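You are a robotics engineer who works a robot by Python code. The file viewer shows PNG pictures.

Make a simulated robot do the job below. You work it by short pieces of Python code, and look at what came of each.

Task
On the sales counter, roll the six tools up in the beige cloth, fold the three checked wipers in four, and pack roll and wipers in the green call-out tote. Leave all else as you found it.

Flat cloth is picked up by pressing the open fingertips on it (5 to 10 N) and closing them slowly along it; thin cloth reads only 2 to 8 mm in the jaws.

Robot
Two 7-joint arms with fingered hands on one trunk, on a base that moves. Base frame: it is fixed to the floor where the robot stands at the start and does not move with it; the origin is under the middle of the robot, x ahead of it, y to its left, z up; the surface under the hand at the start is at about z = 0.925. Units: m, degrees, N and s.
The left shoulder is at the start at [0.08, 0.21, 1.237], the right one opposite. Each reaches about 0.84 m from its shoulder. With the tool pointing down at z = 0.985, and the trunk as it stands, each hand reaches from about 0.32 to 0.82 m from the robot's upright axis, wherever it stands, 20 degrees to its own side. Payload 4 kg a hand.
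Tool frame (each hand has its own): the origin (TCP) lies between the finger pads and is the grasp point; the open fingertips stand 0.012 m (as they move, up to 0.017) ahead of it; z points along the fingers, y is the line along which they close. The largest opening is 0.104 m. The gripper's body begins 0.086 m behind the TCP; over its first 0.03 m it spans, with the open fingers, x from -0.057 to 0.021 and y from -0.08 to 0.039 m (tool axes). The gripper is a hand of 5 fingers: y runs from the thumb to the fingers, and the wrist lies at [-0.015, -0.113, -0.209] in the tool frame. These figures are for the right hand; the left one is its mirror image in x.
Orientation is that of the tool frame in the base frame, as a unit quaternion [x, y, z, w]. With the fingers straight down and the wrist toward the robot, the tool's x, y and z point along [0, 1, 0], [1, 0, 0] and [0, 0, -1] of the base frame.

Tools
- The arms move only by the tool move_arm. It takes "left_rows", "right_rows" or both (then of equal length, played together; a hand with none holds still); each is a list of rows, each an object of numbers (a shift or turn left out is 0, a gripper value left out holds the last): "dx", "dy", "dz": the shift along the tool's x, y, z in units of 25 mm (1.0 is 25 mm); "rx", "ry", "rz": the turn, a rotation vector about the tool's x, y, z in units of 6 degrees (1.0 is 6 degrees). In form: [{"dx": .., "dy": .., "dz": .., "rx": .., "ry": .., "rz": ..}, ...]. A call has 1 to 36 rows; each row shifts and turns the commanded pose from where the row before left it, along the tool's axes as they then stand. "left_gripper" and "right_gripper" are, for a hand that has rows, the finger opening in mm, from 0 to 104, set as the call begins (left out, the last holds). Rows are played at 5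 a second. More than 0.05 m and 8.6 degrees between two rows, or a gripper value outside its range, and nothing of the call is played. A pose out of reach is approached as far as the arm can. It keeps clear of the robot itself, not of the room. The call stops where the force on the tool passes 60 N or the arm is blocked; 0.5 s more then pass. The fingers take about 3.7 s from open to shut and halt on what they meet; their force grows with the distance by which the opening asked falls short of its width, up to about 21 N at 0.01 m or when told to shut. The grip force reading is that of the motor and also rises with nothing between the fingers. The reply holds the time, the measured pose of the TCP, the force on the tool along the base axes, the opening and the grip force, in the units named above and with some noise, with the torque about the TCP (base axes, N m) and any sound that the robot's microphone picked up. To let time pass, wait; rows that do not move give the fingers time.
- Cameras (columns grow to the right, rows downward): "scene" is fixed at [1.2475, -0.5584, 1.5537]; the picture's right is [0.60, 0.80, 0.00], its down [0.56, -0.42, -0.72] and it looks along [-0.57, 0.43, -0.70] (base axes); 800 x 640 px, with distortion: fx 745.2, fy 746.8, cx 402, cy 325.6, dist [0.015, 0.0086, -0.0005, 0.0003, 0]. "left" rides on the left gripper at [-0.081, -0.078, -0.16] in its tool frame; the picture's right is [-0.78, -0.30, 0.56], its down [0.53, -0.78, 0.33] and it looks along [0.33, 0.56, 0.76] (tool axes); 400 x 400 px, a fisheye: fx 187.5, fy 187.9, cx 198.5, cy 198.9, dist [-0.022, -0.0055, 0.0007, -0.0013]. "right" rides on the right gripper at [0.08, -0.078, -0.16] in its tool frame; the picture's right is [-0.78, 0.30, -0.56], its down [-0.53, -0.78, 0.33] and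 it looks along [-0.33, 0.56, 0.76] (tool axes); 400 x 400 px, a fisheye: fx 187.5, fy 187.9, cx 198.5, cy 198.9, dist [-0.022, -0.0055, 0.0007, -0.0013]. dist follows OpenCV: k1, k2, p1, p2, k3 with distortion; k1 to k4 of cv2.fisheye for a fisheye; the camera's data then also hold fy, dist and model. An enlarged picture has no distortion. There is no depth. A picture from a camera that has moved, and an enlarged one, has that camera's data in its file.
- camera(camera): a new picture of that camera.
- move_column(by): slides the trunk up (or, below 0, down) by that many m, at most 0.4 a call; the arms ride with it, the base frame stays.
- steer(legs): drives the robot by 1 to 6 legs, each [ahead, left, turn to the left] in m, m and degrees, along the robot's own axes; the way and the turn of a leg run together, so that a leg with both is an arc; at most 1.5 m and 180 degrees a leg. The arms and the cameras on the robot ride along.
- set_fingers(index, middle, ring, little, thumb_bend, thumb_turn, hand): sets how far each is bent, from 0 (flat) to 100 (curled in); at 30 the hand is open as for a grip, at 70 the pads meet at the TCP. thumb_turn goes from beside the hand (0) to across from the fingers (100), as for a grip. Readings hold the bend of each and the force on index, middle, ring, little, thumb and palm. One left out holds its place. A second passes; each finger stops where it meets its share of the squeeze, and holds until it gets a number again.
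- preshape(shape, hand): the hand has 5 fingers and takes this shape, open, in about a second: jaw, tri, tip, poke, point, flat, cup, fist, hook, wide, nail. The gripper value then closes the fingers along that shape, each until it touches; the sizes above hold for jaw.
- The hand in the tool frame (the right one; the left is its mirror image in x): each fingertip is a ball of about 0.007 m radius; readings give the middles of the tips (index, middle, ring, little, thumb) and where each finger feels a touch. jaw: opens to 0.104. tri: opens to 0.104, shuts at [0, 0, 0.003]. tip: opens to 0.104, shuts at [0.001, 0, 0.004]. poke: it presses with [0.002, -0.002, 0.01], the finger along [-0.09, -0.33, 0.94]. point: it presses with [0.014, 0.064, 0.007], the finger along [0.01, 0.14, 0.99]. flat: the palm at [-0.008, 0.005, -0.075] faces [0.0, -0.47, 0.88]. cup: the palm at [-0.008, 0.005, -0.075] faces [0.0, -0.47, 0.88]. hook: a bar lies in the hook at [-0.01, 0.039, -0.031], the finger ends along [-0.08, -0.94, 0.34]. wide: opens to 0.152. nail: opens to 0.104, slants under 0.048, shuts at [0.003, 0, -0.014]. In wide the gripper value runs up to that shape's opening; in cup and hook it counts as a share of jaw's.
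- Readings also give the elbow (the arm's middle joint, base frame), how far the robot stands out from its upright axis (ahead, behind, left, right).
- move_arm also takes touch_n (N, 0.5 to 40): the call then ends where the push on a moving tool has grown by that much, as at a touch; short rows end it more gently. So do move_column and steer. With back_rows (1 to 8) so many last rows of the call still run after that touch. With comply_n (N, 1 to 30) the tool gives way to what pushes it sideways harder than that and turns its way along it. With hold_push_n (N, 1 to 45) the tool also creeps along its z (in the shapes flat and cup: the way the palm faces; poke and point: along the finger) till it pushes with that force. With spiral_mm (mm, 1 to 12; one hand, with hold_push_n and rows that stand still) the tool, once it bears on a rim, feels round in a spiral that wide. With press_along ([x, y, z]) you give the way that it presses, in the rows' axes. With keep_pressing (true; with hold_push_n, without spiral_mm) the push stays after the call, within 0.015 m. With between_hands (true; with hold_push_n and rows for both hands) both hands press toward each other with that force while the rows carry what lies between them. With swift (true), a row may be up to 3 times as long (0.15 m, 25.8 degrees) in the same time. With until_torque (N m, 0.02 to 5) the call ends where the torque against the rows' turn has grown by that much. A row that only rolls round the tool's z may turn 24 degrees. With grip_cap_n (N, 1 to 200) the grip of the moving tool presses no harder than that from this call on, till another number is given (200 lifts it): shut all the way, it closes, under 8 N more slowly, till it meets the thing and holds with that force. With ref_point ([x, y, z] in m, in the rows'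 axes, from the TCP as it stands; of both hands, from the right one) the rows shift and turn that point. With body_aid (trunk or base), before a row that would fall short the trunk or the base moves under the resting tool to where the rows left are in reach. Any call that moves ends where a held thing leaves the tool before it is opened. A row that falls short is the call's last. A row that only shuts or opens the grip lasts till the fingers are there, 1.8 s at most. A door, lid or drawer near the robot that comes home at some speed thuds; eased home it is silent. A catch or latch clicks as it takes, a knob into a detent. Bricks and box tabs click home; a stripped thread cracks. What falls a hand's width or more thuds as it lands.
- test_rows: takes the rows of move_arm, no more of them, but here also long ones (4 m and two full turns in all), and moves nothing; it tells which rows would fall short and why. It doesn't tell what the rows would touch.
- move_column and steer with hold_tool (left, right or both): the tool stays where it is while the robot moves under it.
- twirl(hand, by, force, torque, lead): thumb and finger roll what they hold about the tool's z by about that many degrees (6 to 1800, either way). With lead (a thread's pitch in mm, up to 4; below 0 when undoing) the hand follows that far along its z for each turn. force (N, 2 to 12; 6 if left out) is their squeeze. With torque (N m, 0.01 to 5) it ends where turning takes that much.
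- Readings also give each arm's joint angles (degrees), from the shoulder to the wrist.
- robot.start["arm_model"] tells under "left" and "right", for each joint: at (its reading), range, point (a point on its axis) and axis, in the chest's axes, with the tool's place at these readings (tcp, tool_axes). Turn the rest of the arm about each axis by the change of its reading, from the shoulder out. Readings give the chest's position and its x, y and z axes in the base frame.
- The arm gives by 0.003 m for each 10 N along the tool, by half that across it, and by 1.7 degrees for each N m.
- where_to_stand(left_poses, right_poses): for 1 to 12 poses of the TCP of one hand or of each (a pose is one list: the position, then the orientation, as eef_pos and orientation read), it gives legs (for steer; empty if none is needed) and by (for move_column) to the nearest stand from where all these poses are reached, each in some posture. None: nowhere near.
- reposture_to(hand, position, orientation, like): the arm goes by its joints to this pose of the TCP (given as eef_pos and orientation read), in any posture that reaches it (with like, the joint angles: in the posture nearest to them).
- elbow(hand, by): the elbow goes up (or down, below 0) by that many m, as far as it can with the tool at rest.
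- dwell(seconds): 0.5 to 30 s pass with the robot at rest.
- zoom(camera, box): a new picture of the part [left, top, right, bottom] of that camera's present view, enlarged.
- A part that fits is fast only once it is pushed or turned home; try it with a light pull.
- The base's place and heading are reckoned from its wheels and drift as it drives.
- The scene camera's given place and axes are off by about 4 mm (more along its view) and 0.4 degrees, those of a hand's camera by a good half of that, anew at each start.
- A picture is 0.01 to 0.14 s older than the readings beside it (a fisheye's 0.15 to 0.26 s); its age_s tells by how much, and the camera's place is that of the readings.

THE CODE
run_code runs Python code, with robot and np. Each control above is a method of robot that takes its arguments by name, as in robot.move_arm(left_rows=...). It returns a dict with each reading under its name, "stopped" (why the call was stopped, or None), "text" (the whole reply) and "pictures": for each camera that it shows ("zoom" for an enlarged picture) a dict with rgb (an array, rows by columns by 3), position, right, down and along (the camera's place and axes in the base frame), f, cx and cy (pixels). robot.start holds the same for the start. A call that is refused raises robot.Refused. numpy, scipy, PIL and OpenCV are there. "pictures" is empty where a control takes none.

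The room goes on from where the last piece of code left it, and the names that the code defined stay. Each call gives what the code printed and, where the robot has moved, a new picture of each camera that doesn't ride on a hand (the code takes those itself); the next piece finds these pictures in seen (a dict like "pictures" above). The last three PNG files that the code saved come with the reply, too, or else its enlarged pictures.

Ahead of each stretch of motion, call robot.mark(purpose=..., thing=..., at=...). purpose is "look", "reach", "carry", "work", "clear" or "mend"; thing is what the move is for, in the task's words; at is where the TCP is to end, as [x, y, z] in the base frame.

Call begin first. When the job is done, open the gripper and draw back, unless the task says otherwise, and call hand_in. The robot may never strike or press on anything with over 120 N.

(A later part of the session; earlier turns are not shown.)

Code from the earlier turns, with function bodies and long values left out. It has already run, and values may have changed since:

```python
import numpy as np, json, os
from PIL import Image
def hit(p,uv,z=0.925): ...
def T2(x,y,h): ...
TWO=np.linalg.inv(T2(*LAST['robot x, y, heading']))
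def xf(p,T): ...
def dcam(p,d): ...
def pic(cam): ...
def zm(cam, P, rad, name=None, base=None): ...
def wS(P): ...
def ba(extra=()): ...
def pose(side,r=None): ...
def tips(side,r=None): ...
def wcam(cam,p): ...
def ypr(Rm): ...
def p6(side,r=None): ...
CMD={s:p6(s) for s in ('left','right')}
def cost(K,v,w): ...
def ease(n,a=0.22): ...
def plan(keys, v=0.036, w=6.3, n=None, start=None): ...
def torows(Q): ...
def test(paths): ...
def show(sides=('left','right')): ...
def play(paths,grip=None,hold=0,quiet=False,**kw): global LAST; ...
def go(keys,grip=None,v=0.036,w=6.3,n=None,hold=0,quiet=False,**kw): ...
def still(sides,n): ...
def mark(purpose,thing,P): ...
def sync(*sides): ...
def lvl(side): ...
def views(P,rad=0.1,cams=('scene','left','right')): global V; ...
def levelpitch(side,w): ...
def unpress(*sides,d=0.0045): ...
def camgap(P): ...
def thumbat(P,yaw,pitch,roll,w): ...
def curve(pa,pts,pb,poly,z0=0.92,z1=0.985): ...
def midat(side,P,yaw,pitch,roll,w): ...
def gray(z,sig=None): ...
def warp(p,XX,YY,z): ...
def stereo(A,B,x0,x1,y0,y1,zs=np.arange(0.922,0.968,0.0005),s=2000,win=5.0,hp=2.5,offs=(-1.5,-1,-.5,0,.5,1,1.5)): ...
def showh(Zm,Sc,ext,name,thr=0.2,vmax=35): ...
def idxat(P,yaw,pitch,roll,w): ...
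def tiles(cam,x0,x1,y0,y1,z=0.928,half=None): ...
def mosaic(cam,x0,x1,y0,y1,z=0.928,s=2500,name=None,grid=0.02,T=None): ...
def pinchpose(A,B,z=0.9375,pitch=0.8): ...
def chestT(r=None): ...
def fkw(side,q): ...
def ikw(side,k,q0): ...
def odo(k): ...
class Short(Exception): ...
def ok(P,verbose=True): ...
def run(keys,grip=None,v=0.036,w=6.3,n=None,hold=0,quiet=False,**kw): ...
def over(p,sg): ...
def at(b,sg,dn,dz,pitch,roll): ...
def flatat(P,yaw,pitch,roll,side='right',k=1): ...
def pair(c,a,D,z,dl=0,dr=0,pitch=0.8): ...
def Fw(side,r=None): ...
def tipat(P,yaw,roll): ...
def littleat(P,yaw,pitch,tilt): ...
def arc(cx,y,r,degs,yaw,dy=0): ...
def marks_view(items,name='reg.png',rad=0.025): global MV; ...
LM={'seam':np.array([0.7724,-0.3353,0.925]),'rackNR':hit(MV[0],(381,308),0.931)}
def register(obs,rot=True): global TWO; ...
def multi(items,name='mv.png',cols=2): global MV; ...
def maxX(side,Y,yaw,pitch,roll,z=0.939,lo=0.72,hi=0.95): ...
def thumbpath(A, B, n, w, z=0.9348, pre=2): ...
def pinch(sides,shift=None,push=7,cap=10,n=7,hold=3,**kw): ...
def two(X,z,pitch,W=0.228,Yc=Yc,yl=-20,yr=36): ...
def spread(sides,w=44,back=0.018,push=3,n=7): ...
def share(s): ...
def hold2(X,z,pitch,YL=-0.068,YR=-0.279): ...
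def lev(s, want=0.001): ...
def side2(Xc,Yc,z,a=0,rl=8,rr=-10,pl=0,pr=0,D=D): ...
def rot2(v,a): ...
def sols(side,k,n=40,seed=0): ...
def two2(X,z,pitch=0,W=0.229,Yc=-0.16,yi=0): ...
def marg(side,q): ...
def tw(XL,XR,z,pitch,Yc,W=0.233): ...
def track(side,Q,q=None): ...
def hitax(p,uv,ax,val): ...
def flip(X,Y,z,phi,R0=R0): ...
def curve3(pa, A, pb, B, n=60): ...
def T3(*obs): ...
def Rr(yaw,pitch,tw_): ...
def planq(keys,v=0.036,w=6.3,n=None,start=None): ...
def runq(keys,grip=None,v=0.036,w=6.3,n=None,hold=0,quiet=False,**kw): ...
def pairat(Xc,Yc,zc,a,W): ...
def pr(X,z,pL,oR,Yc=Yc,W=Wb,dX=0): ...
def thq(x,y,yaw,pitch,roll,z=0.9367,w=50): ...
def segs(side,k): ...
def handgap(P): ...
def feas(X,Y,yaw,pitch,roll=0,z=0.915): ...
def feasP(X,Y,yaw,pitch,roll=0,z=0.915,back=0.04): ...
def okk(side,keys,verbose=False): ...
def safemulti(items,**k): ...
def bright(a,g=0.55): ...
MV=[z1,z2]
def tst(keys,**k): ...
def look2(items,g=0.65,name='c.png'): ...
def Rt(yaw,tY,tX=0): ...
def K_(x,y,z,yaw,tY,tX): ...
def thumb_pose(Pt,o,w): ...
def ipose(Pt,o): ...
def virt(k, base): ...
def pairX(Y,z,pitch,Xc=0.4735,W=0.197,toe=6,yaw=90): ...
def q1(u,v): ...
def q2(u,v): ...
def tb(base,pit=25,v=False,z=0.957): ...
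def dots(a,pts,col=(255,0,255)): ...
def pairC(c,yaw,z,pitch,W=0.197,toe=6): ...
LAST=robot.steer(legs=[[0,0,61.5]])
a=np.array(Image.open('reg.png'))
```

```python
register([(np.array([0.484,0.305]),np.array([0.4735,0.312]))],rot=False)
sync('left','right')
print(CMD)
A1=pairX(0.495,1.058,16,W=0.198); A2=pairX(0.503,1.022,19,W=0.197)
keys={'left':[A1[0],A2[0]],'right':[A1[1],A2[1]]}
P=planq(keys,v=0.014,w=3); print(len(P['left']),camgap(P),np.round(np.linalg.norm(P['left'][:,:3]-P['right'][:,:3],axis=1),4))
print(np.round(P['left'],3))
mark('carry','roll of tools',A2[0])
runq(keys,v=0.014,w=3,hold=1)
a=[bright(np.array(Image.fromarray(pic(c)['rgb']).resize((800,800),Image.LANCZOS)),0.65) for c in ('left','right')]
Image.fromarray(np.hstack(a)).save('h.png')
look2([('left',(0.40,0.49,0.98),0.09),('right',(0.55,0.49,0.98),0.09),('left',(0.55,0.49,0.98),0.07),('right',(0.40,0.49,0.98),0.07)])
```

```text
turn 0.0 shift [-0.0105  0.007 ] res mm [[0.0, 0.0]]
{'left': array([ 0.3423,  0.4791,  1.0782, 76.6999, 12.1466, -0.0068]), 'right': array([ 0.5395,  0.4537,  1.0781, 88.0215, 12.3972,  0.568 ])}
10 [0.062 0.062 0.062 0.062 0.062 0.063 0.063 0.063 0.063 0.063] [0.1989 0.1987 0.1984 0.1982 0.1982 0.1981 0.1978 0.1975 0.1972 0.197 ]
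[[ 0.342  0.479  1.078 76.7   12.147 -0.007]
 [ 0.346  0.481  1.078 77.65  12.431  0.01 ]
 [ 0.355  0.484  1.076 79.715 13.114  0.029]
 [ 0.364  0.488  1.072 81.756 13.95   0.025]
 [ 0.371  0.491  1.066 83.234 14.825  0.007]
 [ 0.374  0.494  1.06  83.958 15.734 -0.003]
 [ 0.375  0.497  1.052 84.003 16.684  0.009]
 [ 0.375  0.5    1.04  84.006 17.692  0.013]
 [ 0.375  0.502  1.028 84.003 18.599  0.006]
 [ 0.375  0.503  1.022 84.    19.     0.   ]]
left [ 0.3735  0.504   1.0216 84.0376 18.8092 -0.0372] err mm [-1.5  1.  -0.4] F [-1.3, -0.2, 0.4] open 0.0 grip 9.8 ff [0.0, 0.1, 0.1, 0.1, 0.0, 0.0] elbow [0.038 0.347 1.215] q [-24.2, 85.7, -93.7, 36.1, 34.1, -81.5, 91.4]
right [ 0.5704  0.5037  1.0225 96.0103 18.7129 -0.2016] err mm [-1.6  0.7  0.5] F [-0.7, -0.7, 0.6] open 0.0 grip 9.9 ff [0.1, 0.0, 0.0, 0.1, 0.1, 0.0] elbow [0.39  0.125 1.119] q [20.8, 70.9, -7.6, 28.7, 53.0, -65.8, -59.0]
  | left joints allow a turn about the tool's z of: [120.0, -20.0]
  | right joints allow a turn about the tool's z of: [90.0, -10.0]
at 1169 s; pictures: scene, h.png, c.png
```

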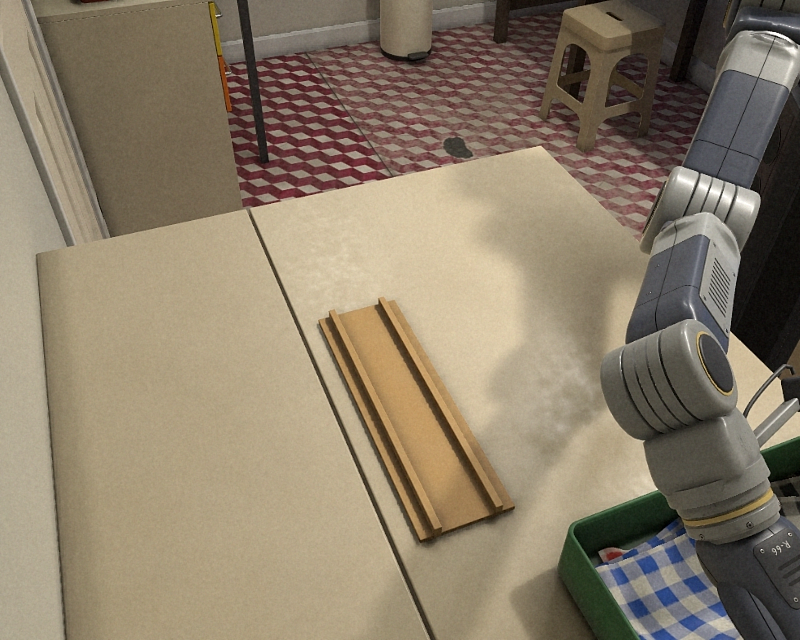

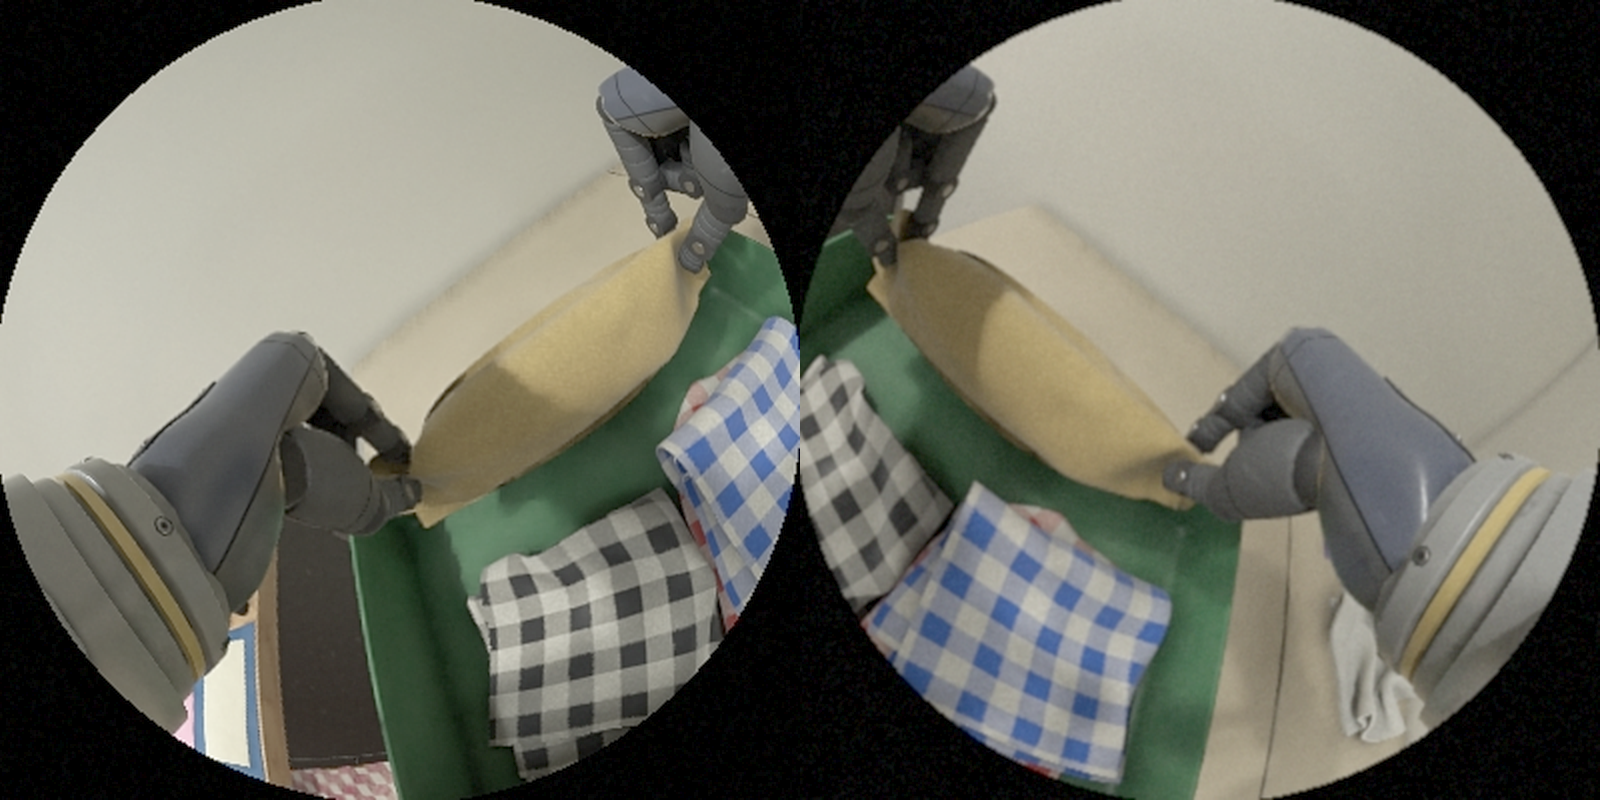

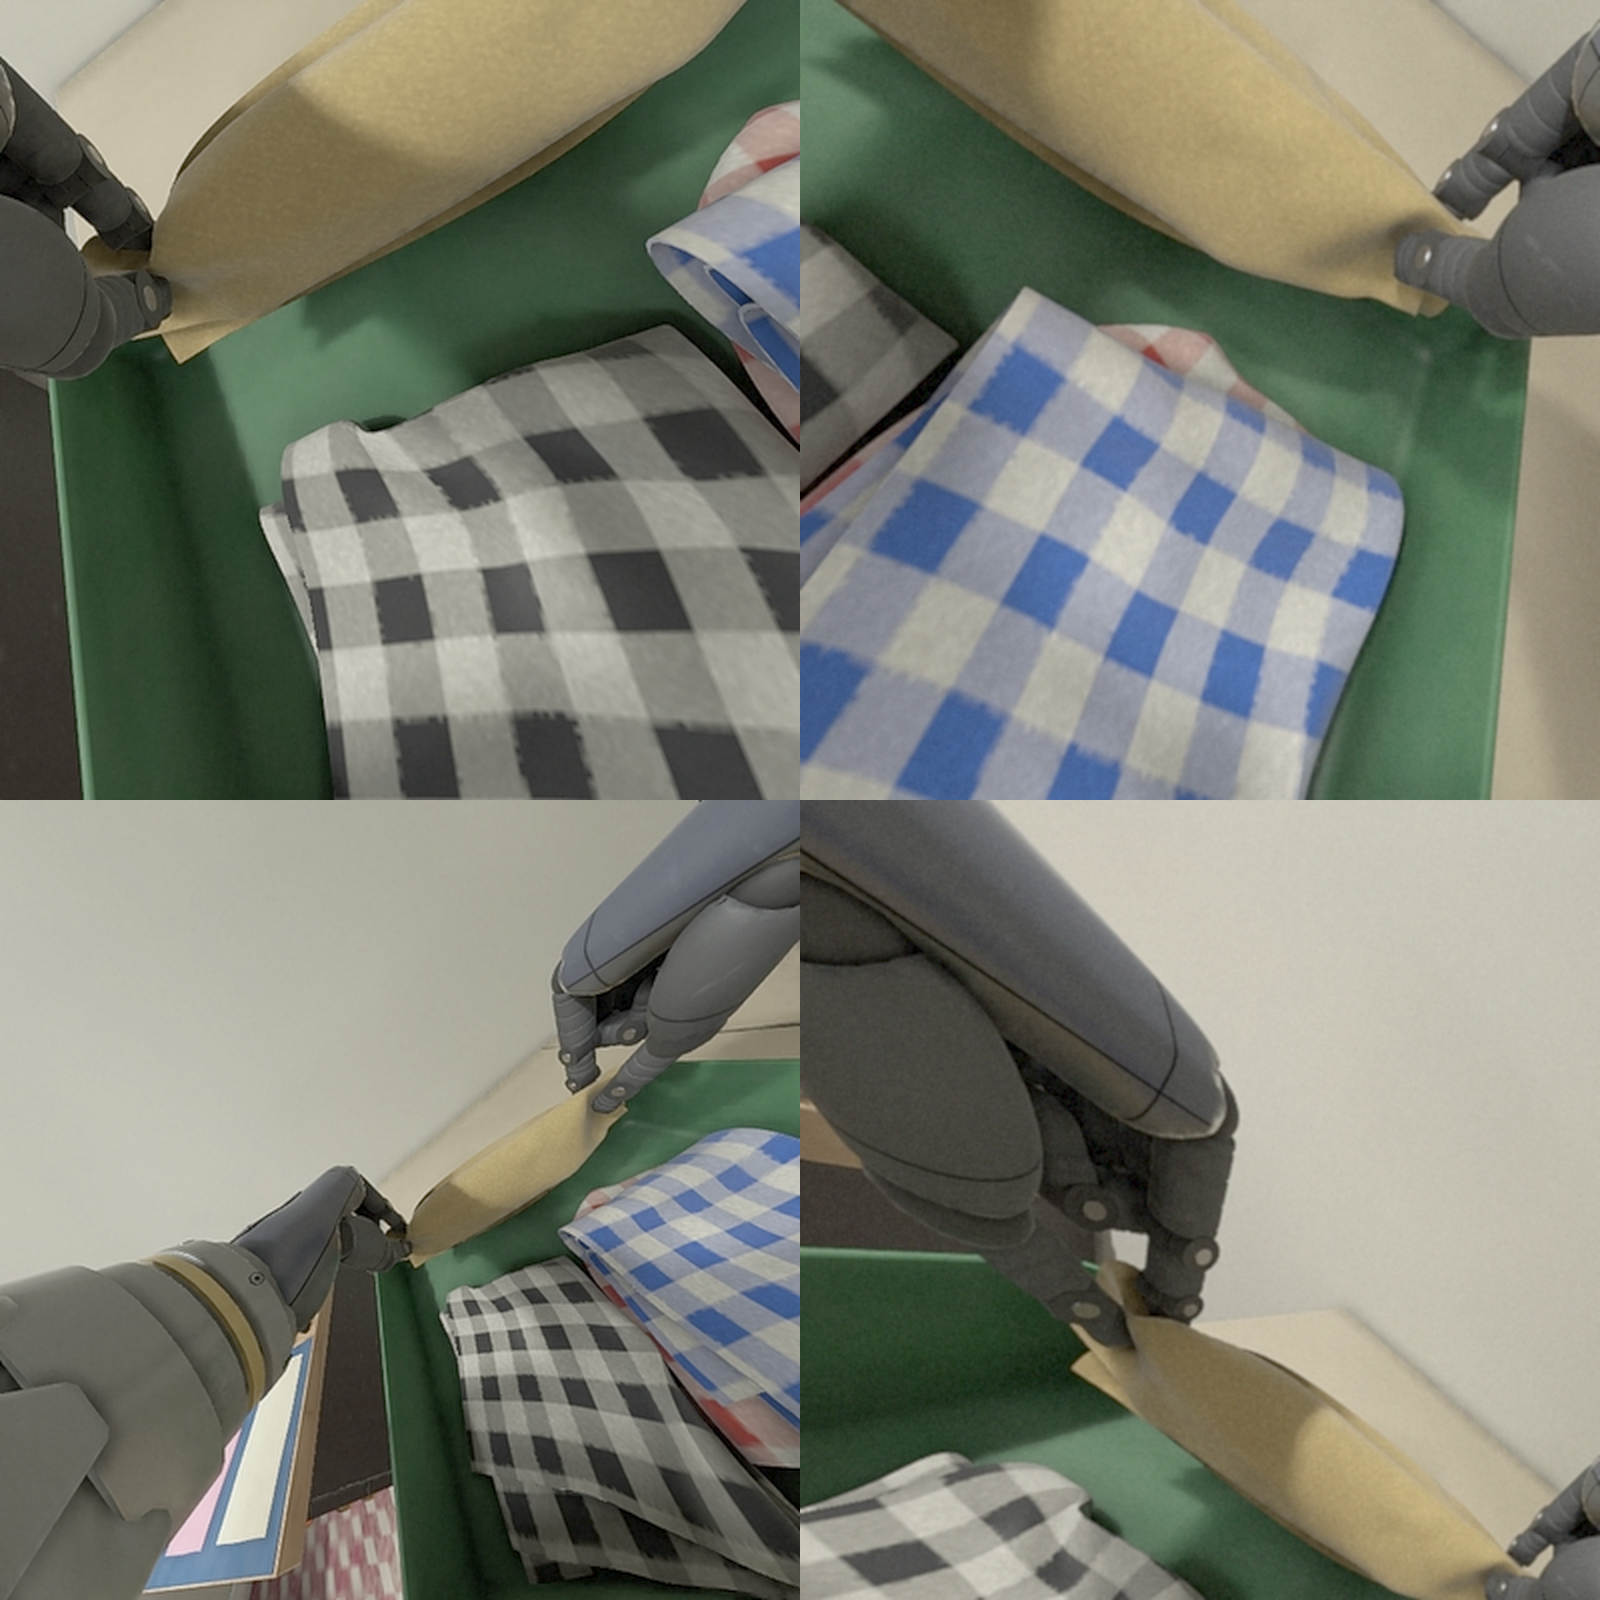

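```python
print('near wall outer',[np.round(hit(MV[0],uv,0.991),4).tolist() for uv in ((48,385),(84,795))],'inner',[np.round(hit(MV[0],uv,0.991),4).tolist() for uv in ((57,385),(96,795))])
print('far wall outer',[np.round(hit(MV[1],uv,0.991),4).tolist() for uv in ((730,345),(690,795))],'inner',[np.round(hit(MV[1],uv,0.991),4).tolist() for uv in ((722,345),(680,795))])
print('near wall by right cam',[np.round(hit(MV[3],uv,0.992),4).tolist() for uv in ((5,447),(180,457),(255,463),(295,477))])
print('far wall by left cam',[np.round(hit(MV[2],uv,0.992),4).tolist() for uv in ((640,260),(795,261))])
print('tail corner',T3((178,363),(1072,1367)))
print('blue corner',T3((648,243),(1025,287)),'black corner',T3((668,325),(957,345)),'red',np.round(hit(MV[1],(400,332),0.938),4))
print(np.round(tips('left'),4),np.round(tips('right'),4))
a=np.array(Image.open('c.png'))
dots(a,[(x,0.54,0.993) for x in np.arange(0.31,0.64,0.03)])
dots(a,[(x,0.54,0.93) for x in np.arange(0.31,0.64,0.03)],(255,0,0))
Image.fromarray(a).save('c2.png')
```

```text
near wall outer [[0.3039, 0.5083, 0.991], [0.3041, 0.4003, 0.991]] inner [[0.3082, 0.5059, 0.991], [0.3077, 0.3994, 0.991]]
far wall outer [[0.6389, 0.5197, 0.991], [0.639, 0.3989, 0.991]] inner [[0.6349, 0.5173, 0.991], [0.636, 0.3982, 0.991]]
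near wall by right cam [[0.3042, 0.4669, 0.992], [0.3057, 0.5045, 0.992], [0.3078, 0.527, 0.992], [0.3161, 0.5353, 0.992]]
far wall by left cam [[0.6403, 0.5402, 0.992], [0.6362, 0.462, 0.992]]
tail corner (array([0.3545, 0.4917, 0.982 ]), array([0.2, 0.2]))
blue corner (array([0.486 , 0.4574, 0.9653]), array([0.1, 0.1])) black corner (array([0.4803, 0.45  , 0.9342]), array([0.5, 0.5])) red [0.5356 0.4861 0.938 ]
[[0.3762 0.5076 1.0189]
 [0.3623 0.4846 1.0763]
 [0.3457 0.4816 1.0816]
 [0.3335 0.4806 1.0858]
 [0.3687 0.4932 1.015 ]] [[0.5681 0.5134 1.0201]
 [0.5815 0.4843 1.0778]
 [0.5975 0.481  1.0838]
 [0.6095 0.4806 1.0867]
 [0.5688 0.4971 1.0162]]
at 1169 s; pictures: c2.png
```

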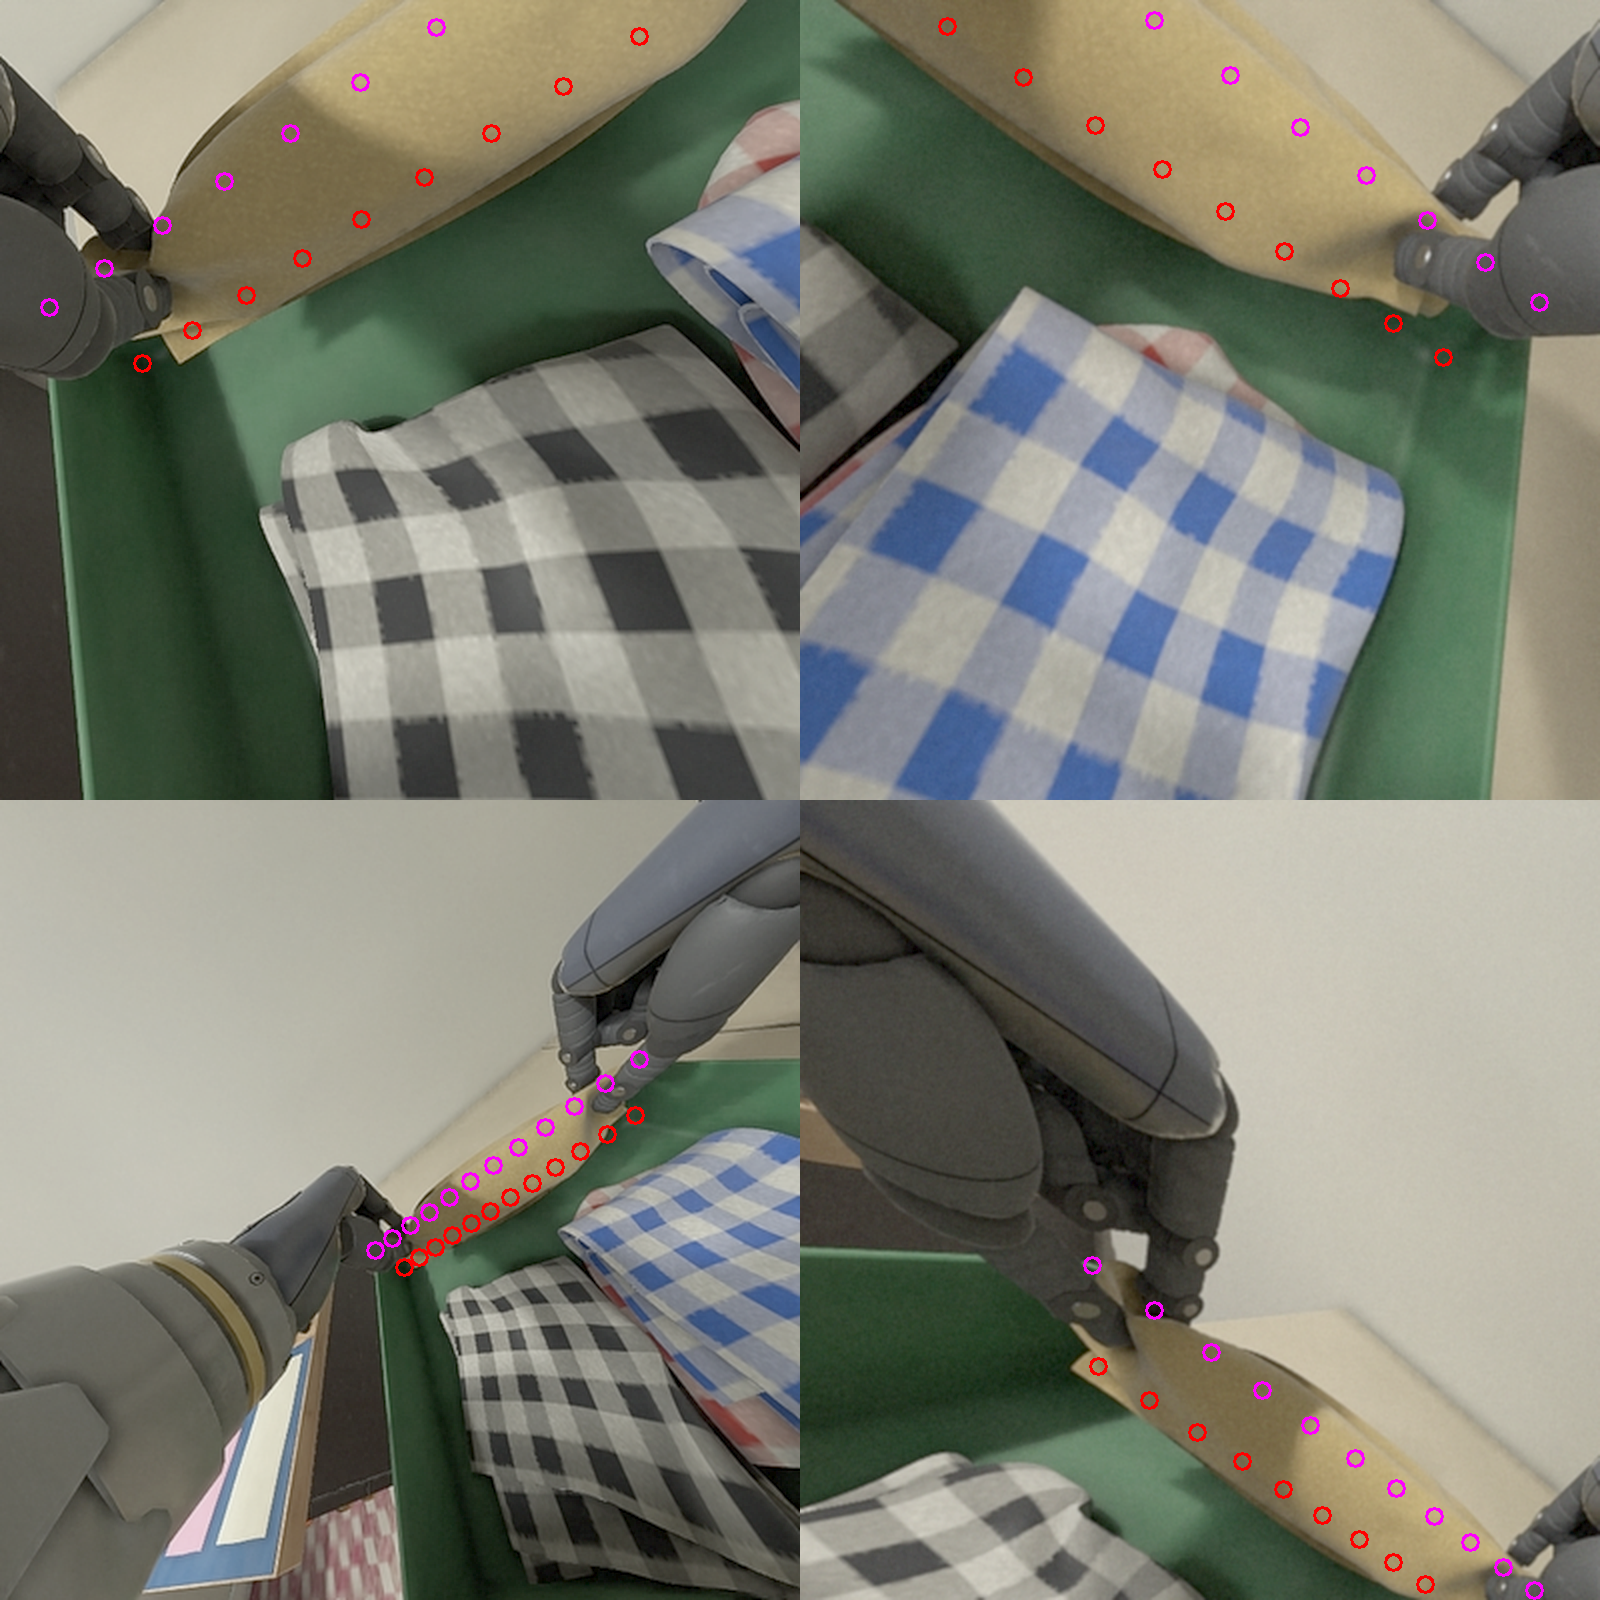

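```python
D1=pairX(0.496,1.0,20,Xc=0.4725,W=0.196); D2=pairX(0.496,0.973,20,Xc=0.4725,W=0.195); D3=pairX(0.501,0.952,20,Xc=0.4725,W=0.194)
keys={'left':[D1[0],D2[0],D3[0]],'right':[D1[1],D2[1],D3[1]]}
mark('carry','roll of tools',D3[0])
try: runq(keys,v=0.0075,w=3,hold=1,touch_n=7)
except Short as e: print(e)
a=[bright(np.array(Image.fromarray(pic(c)['rgb']).resize((800,800),Image.LANCZOS)),0.65) for c in ('left','right')]
Image.fromarray(np.hstack(a)).save('h.png')
look2([('left',(0.41,0.50,0.95),0.07),('right',(0.54,0.50,0.95),0.07),('left',(0.53,0.50,0.96),0.05),('right',(0.41,0.50,0.96),0.05)])
```

```text
left [ 0.3738  0.5015  0.9518 84.2234 20.0281 -0.3432] err mm [-1.7  0.5 -0.2] F [-0.4, 0.3, 1.6] open 0.0 grip 10.0 ff [0.0, 0.0, 0.0, 0.0, 0.1, 0.0] elbow [0.044 0.333 1.18 ] q [-27.1, 78.8, -96.9, 30.9, 31.1, -76.1, 97.3]
right [ 0.5683  0.5017  0.9524 96.0461 19.7834 -0.04  ] err mm [-1.2  0.7  0.4] F [0.1, -0.2, 1.3] open 0.0 grip 10.0 ff [0.0, 0.1, 0.1, 0.0, 0.0, 0.0] elbow [0.379 0.12  1.095] q [20.2, 65.9, -5.0, 24.0, 55.6, -59.8, -68.3]
  | left joints allow a turn about the tool's z of: [120.0, -10.0]
  | right joints allow a turn about the tool's z of: [80.0, -10.0]
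at 1173 s; pictures: scene, h.png, c.png
```

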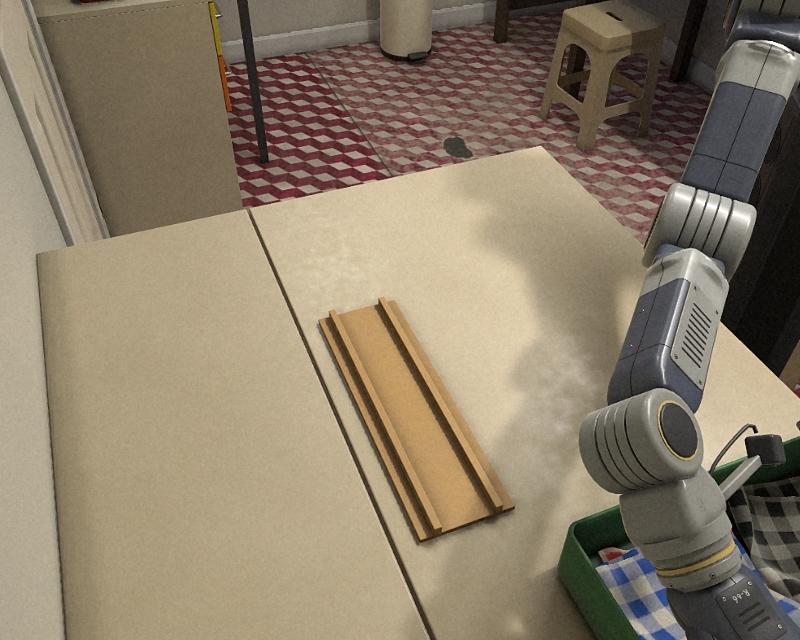

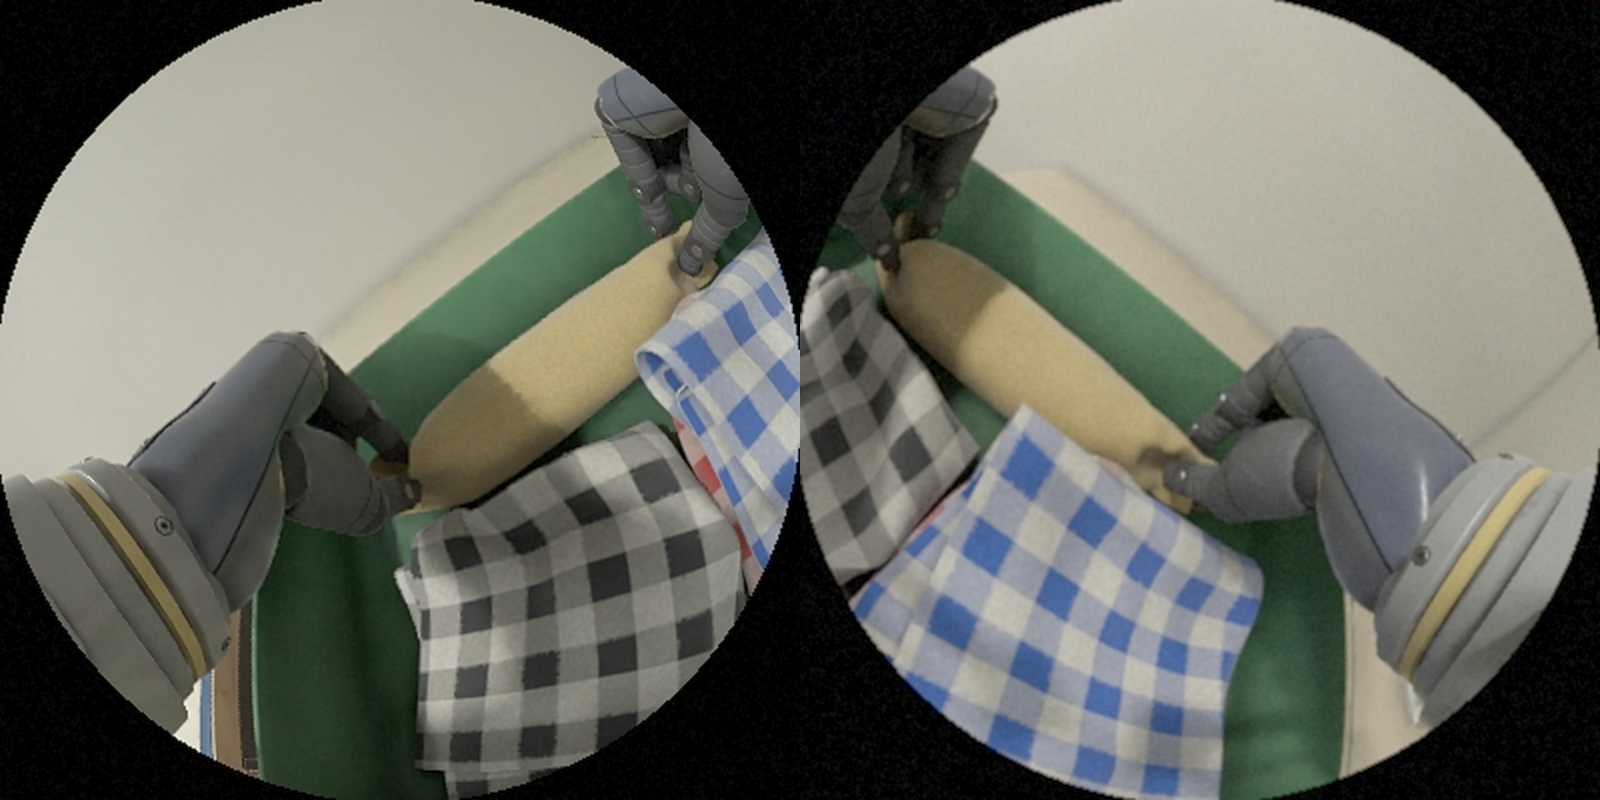

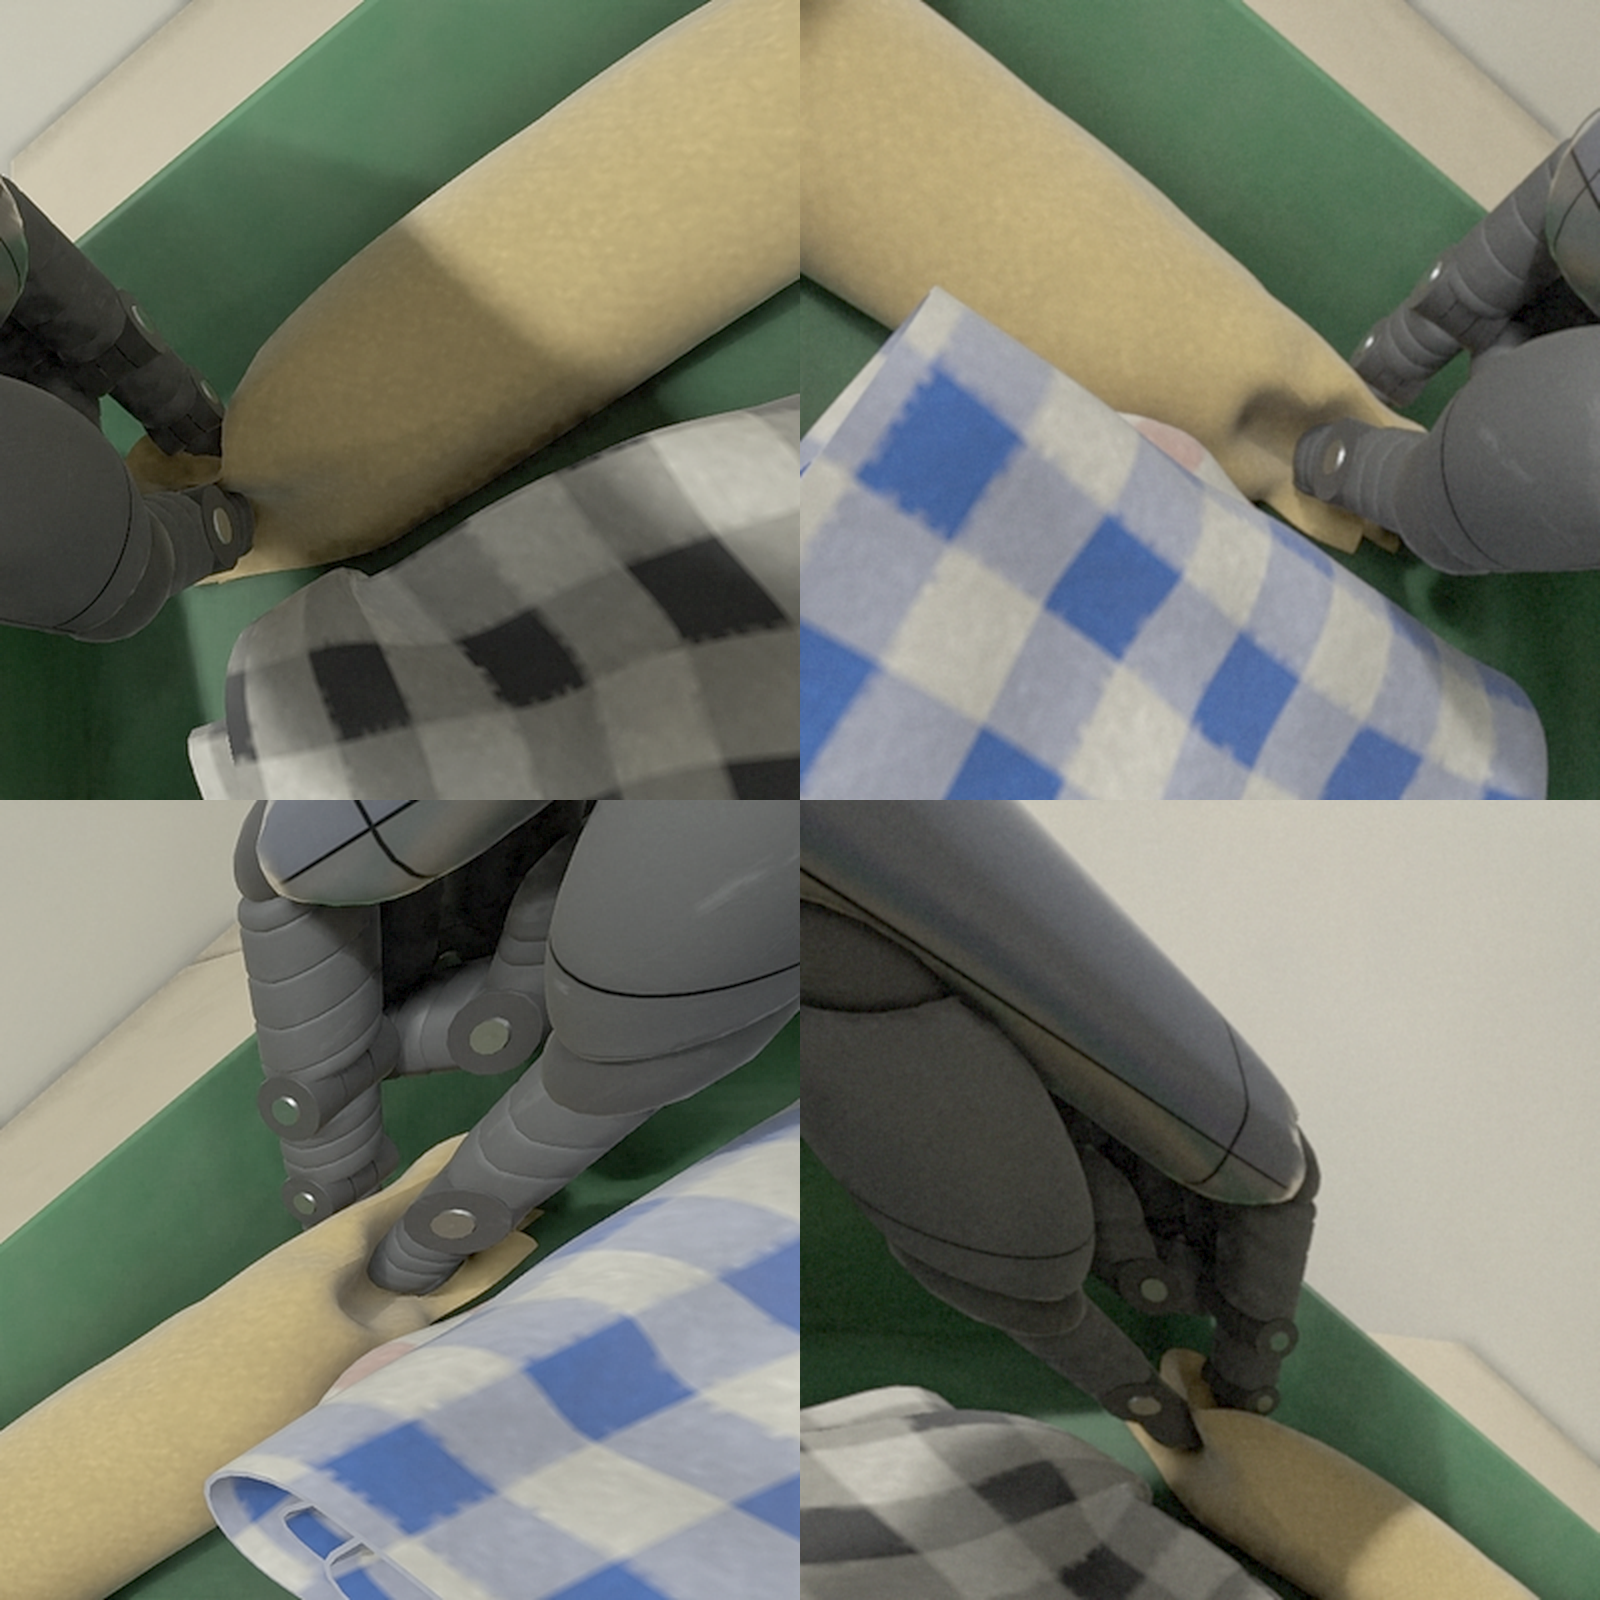

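```python
U1=pairX(0.499,0.975,20,Xc=0.4725,W=0.194); U2=pairX(0.49,1.03,18,Xc=0.4725,W=0.197)
mark('clear','roll of tools',U2[0])
P=planq({'left':[U1[0],U2[0]],'right':[U1[1],U2[1]]},v=0.013,w=3)
P={s:np.vstack([q[:1]]*5+[q]) for s,q in P.items()}
print(ok(P))
play(P,grip={'left':24,'right':24},hold=1)
a=[bright(np.array(Image.fromarray(pic(c)['rgb']).resize((800,800),Image.LANCZOS)),0.65) for c in ('left','right')]
Image.fromarray(np.hstack(a)).save('h.png')
look2([('left',(0.41,0.50,0.95),0.08),('right',(0.54,0.50,0.95),0.08),('left',(0.55,0.50,0.95),0.05),('right',(0.39,0.50,0.95),0.05)])
```

```text
True
left [ 0.3727  0.4912  1.0299 84.0773 18.0614 -0.0988] err mm [-1.3  1.2 -0.1] F [-1.2, -1.0, -0.7] open 0.0249 grip 0.0 ff [0.1, 0.0, 0.0, 0.0, 0.0, 0.0] elbow [0.038 0.348 1.222] q [-24.1, 87.0, -94.1, 38.5, 35.8, -83.8, 91.9]
right [ 0.5697  0.4909  1.0306 96.0941 18.1364 -0.1794] err mm [-1.3  0.9  0.6] F [-0.4, -1.3, 0.4] open 0.0242 grip 0.1 ff [0.0, 0.0, 0.1, 0.0, 0.1, 0.0] elbow [0.39  0.118 1.111] q [21.7, 69.2, -7.2, 33.8, 51.3, -68.9, -56.6]
  | left joints allow a turn about the tool's z of: [120.0, -20.0]
  | right joints allow a turn about the tool's z of: [90.0, -10.0]
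at 1177 s; pictures: scene, h.png, c.png
```

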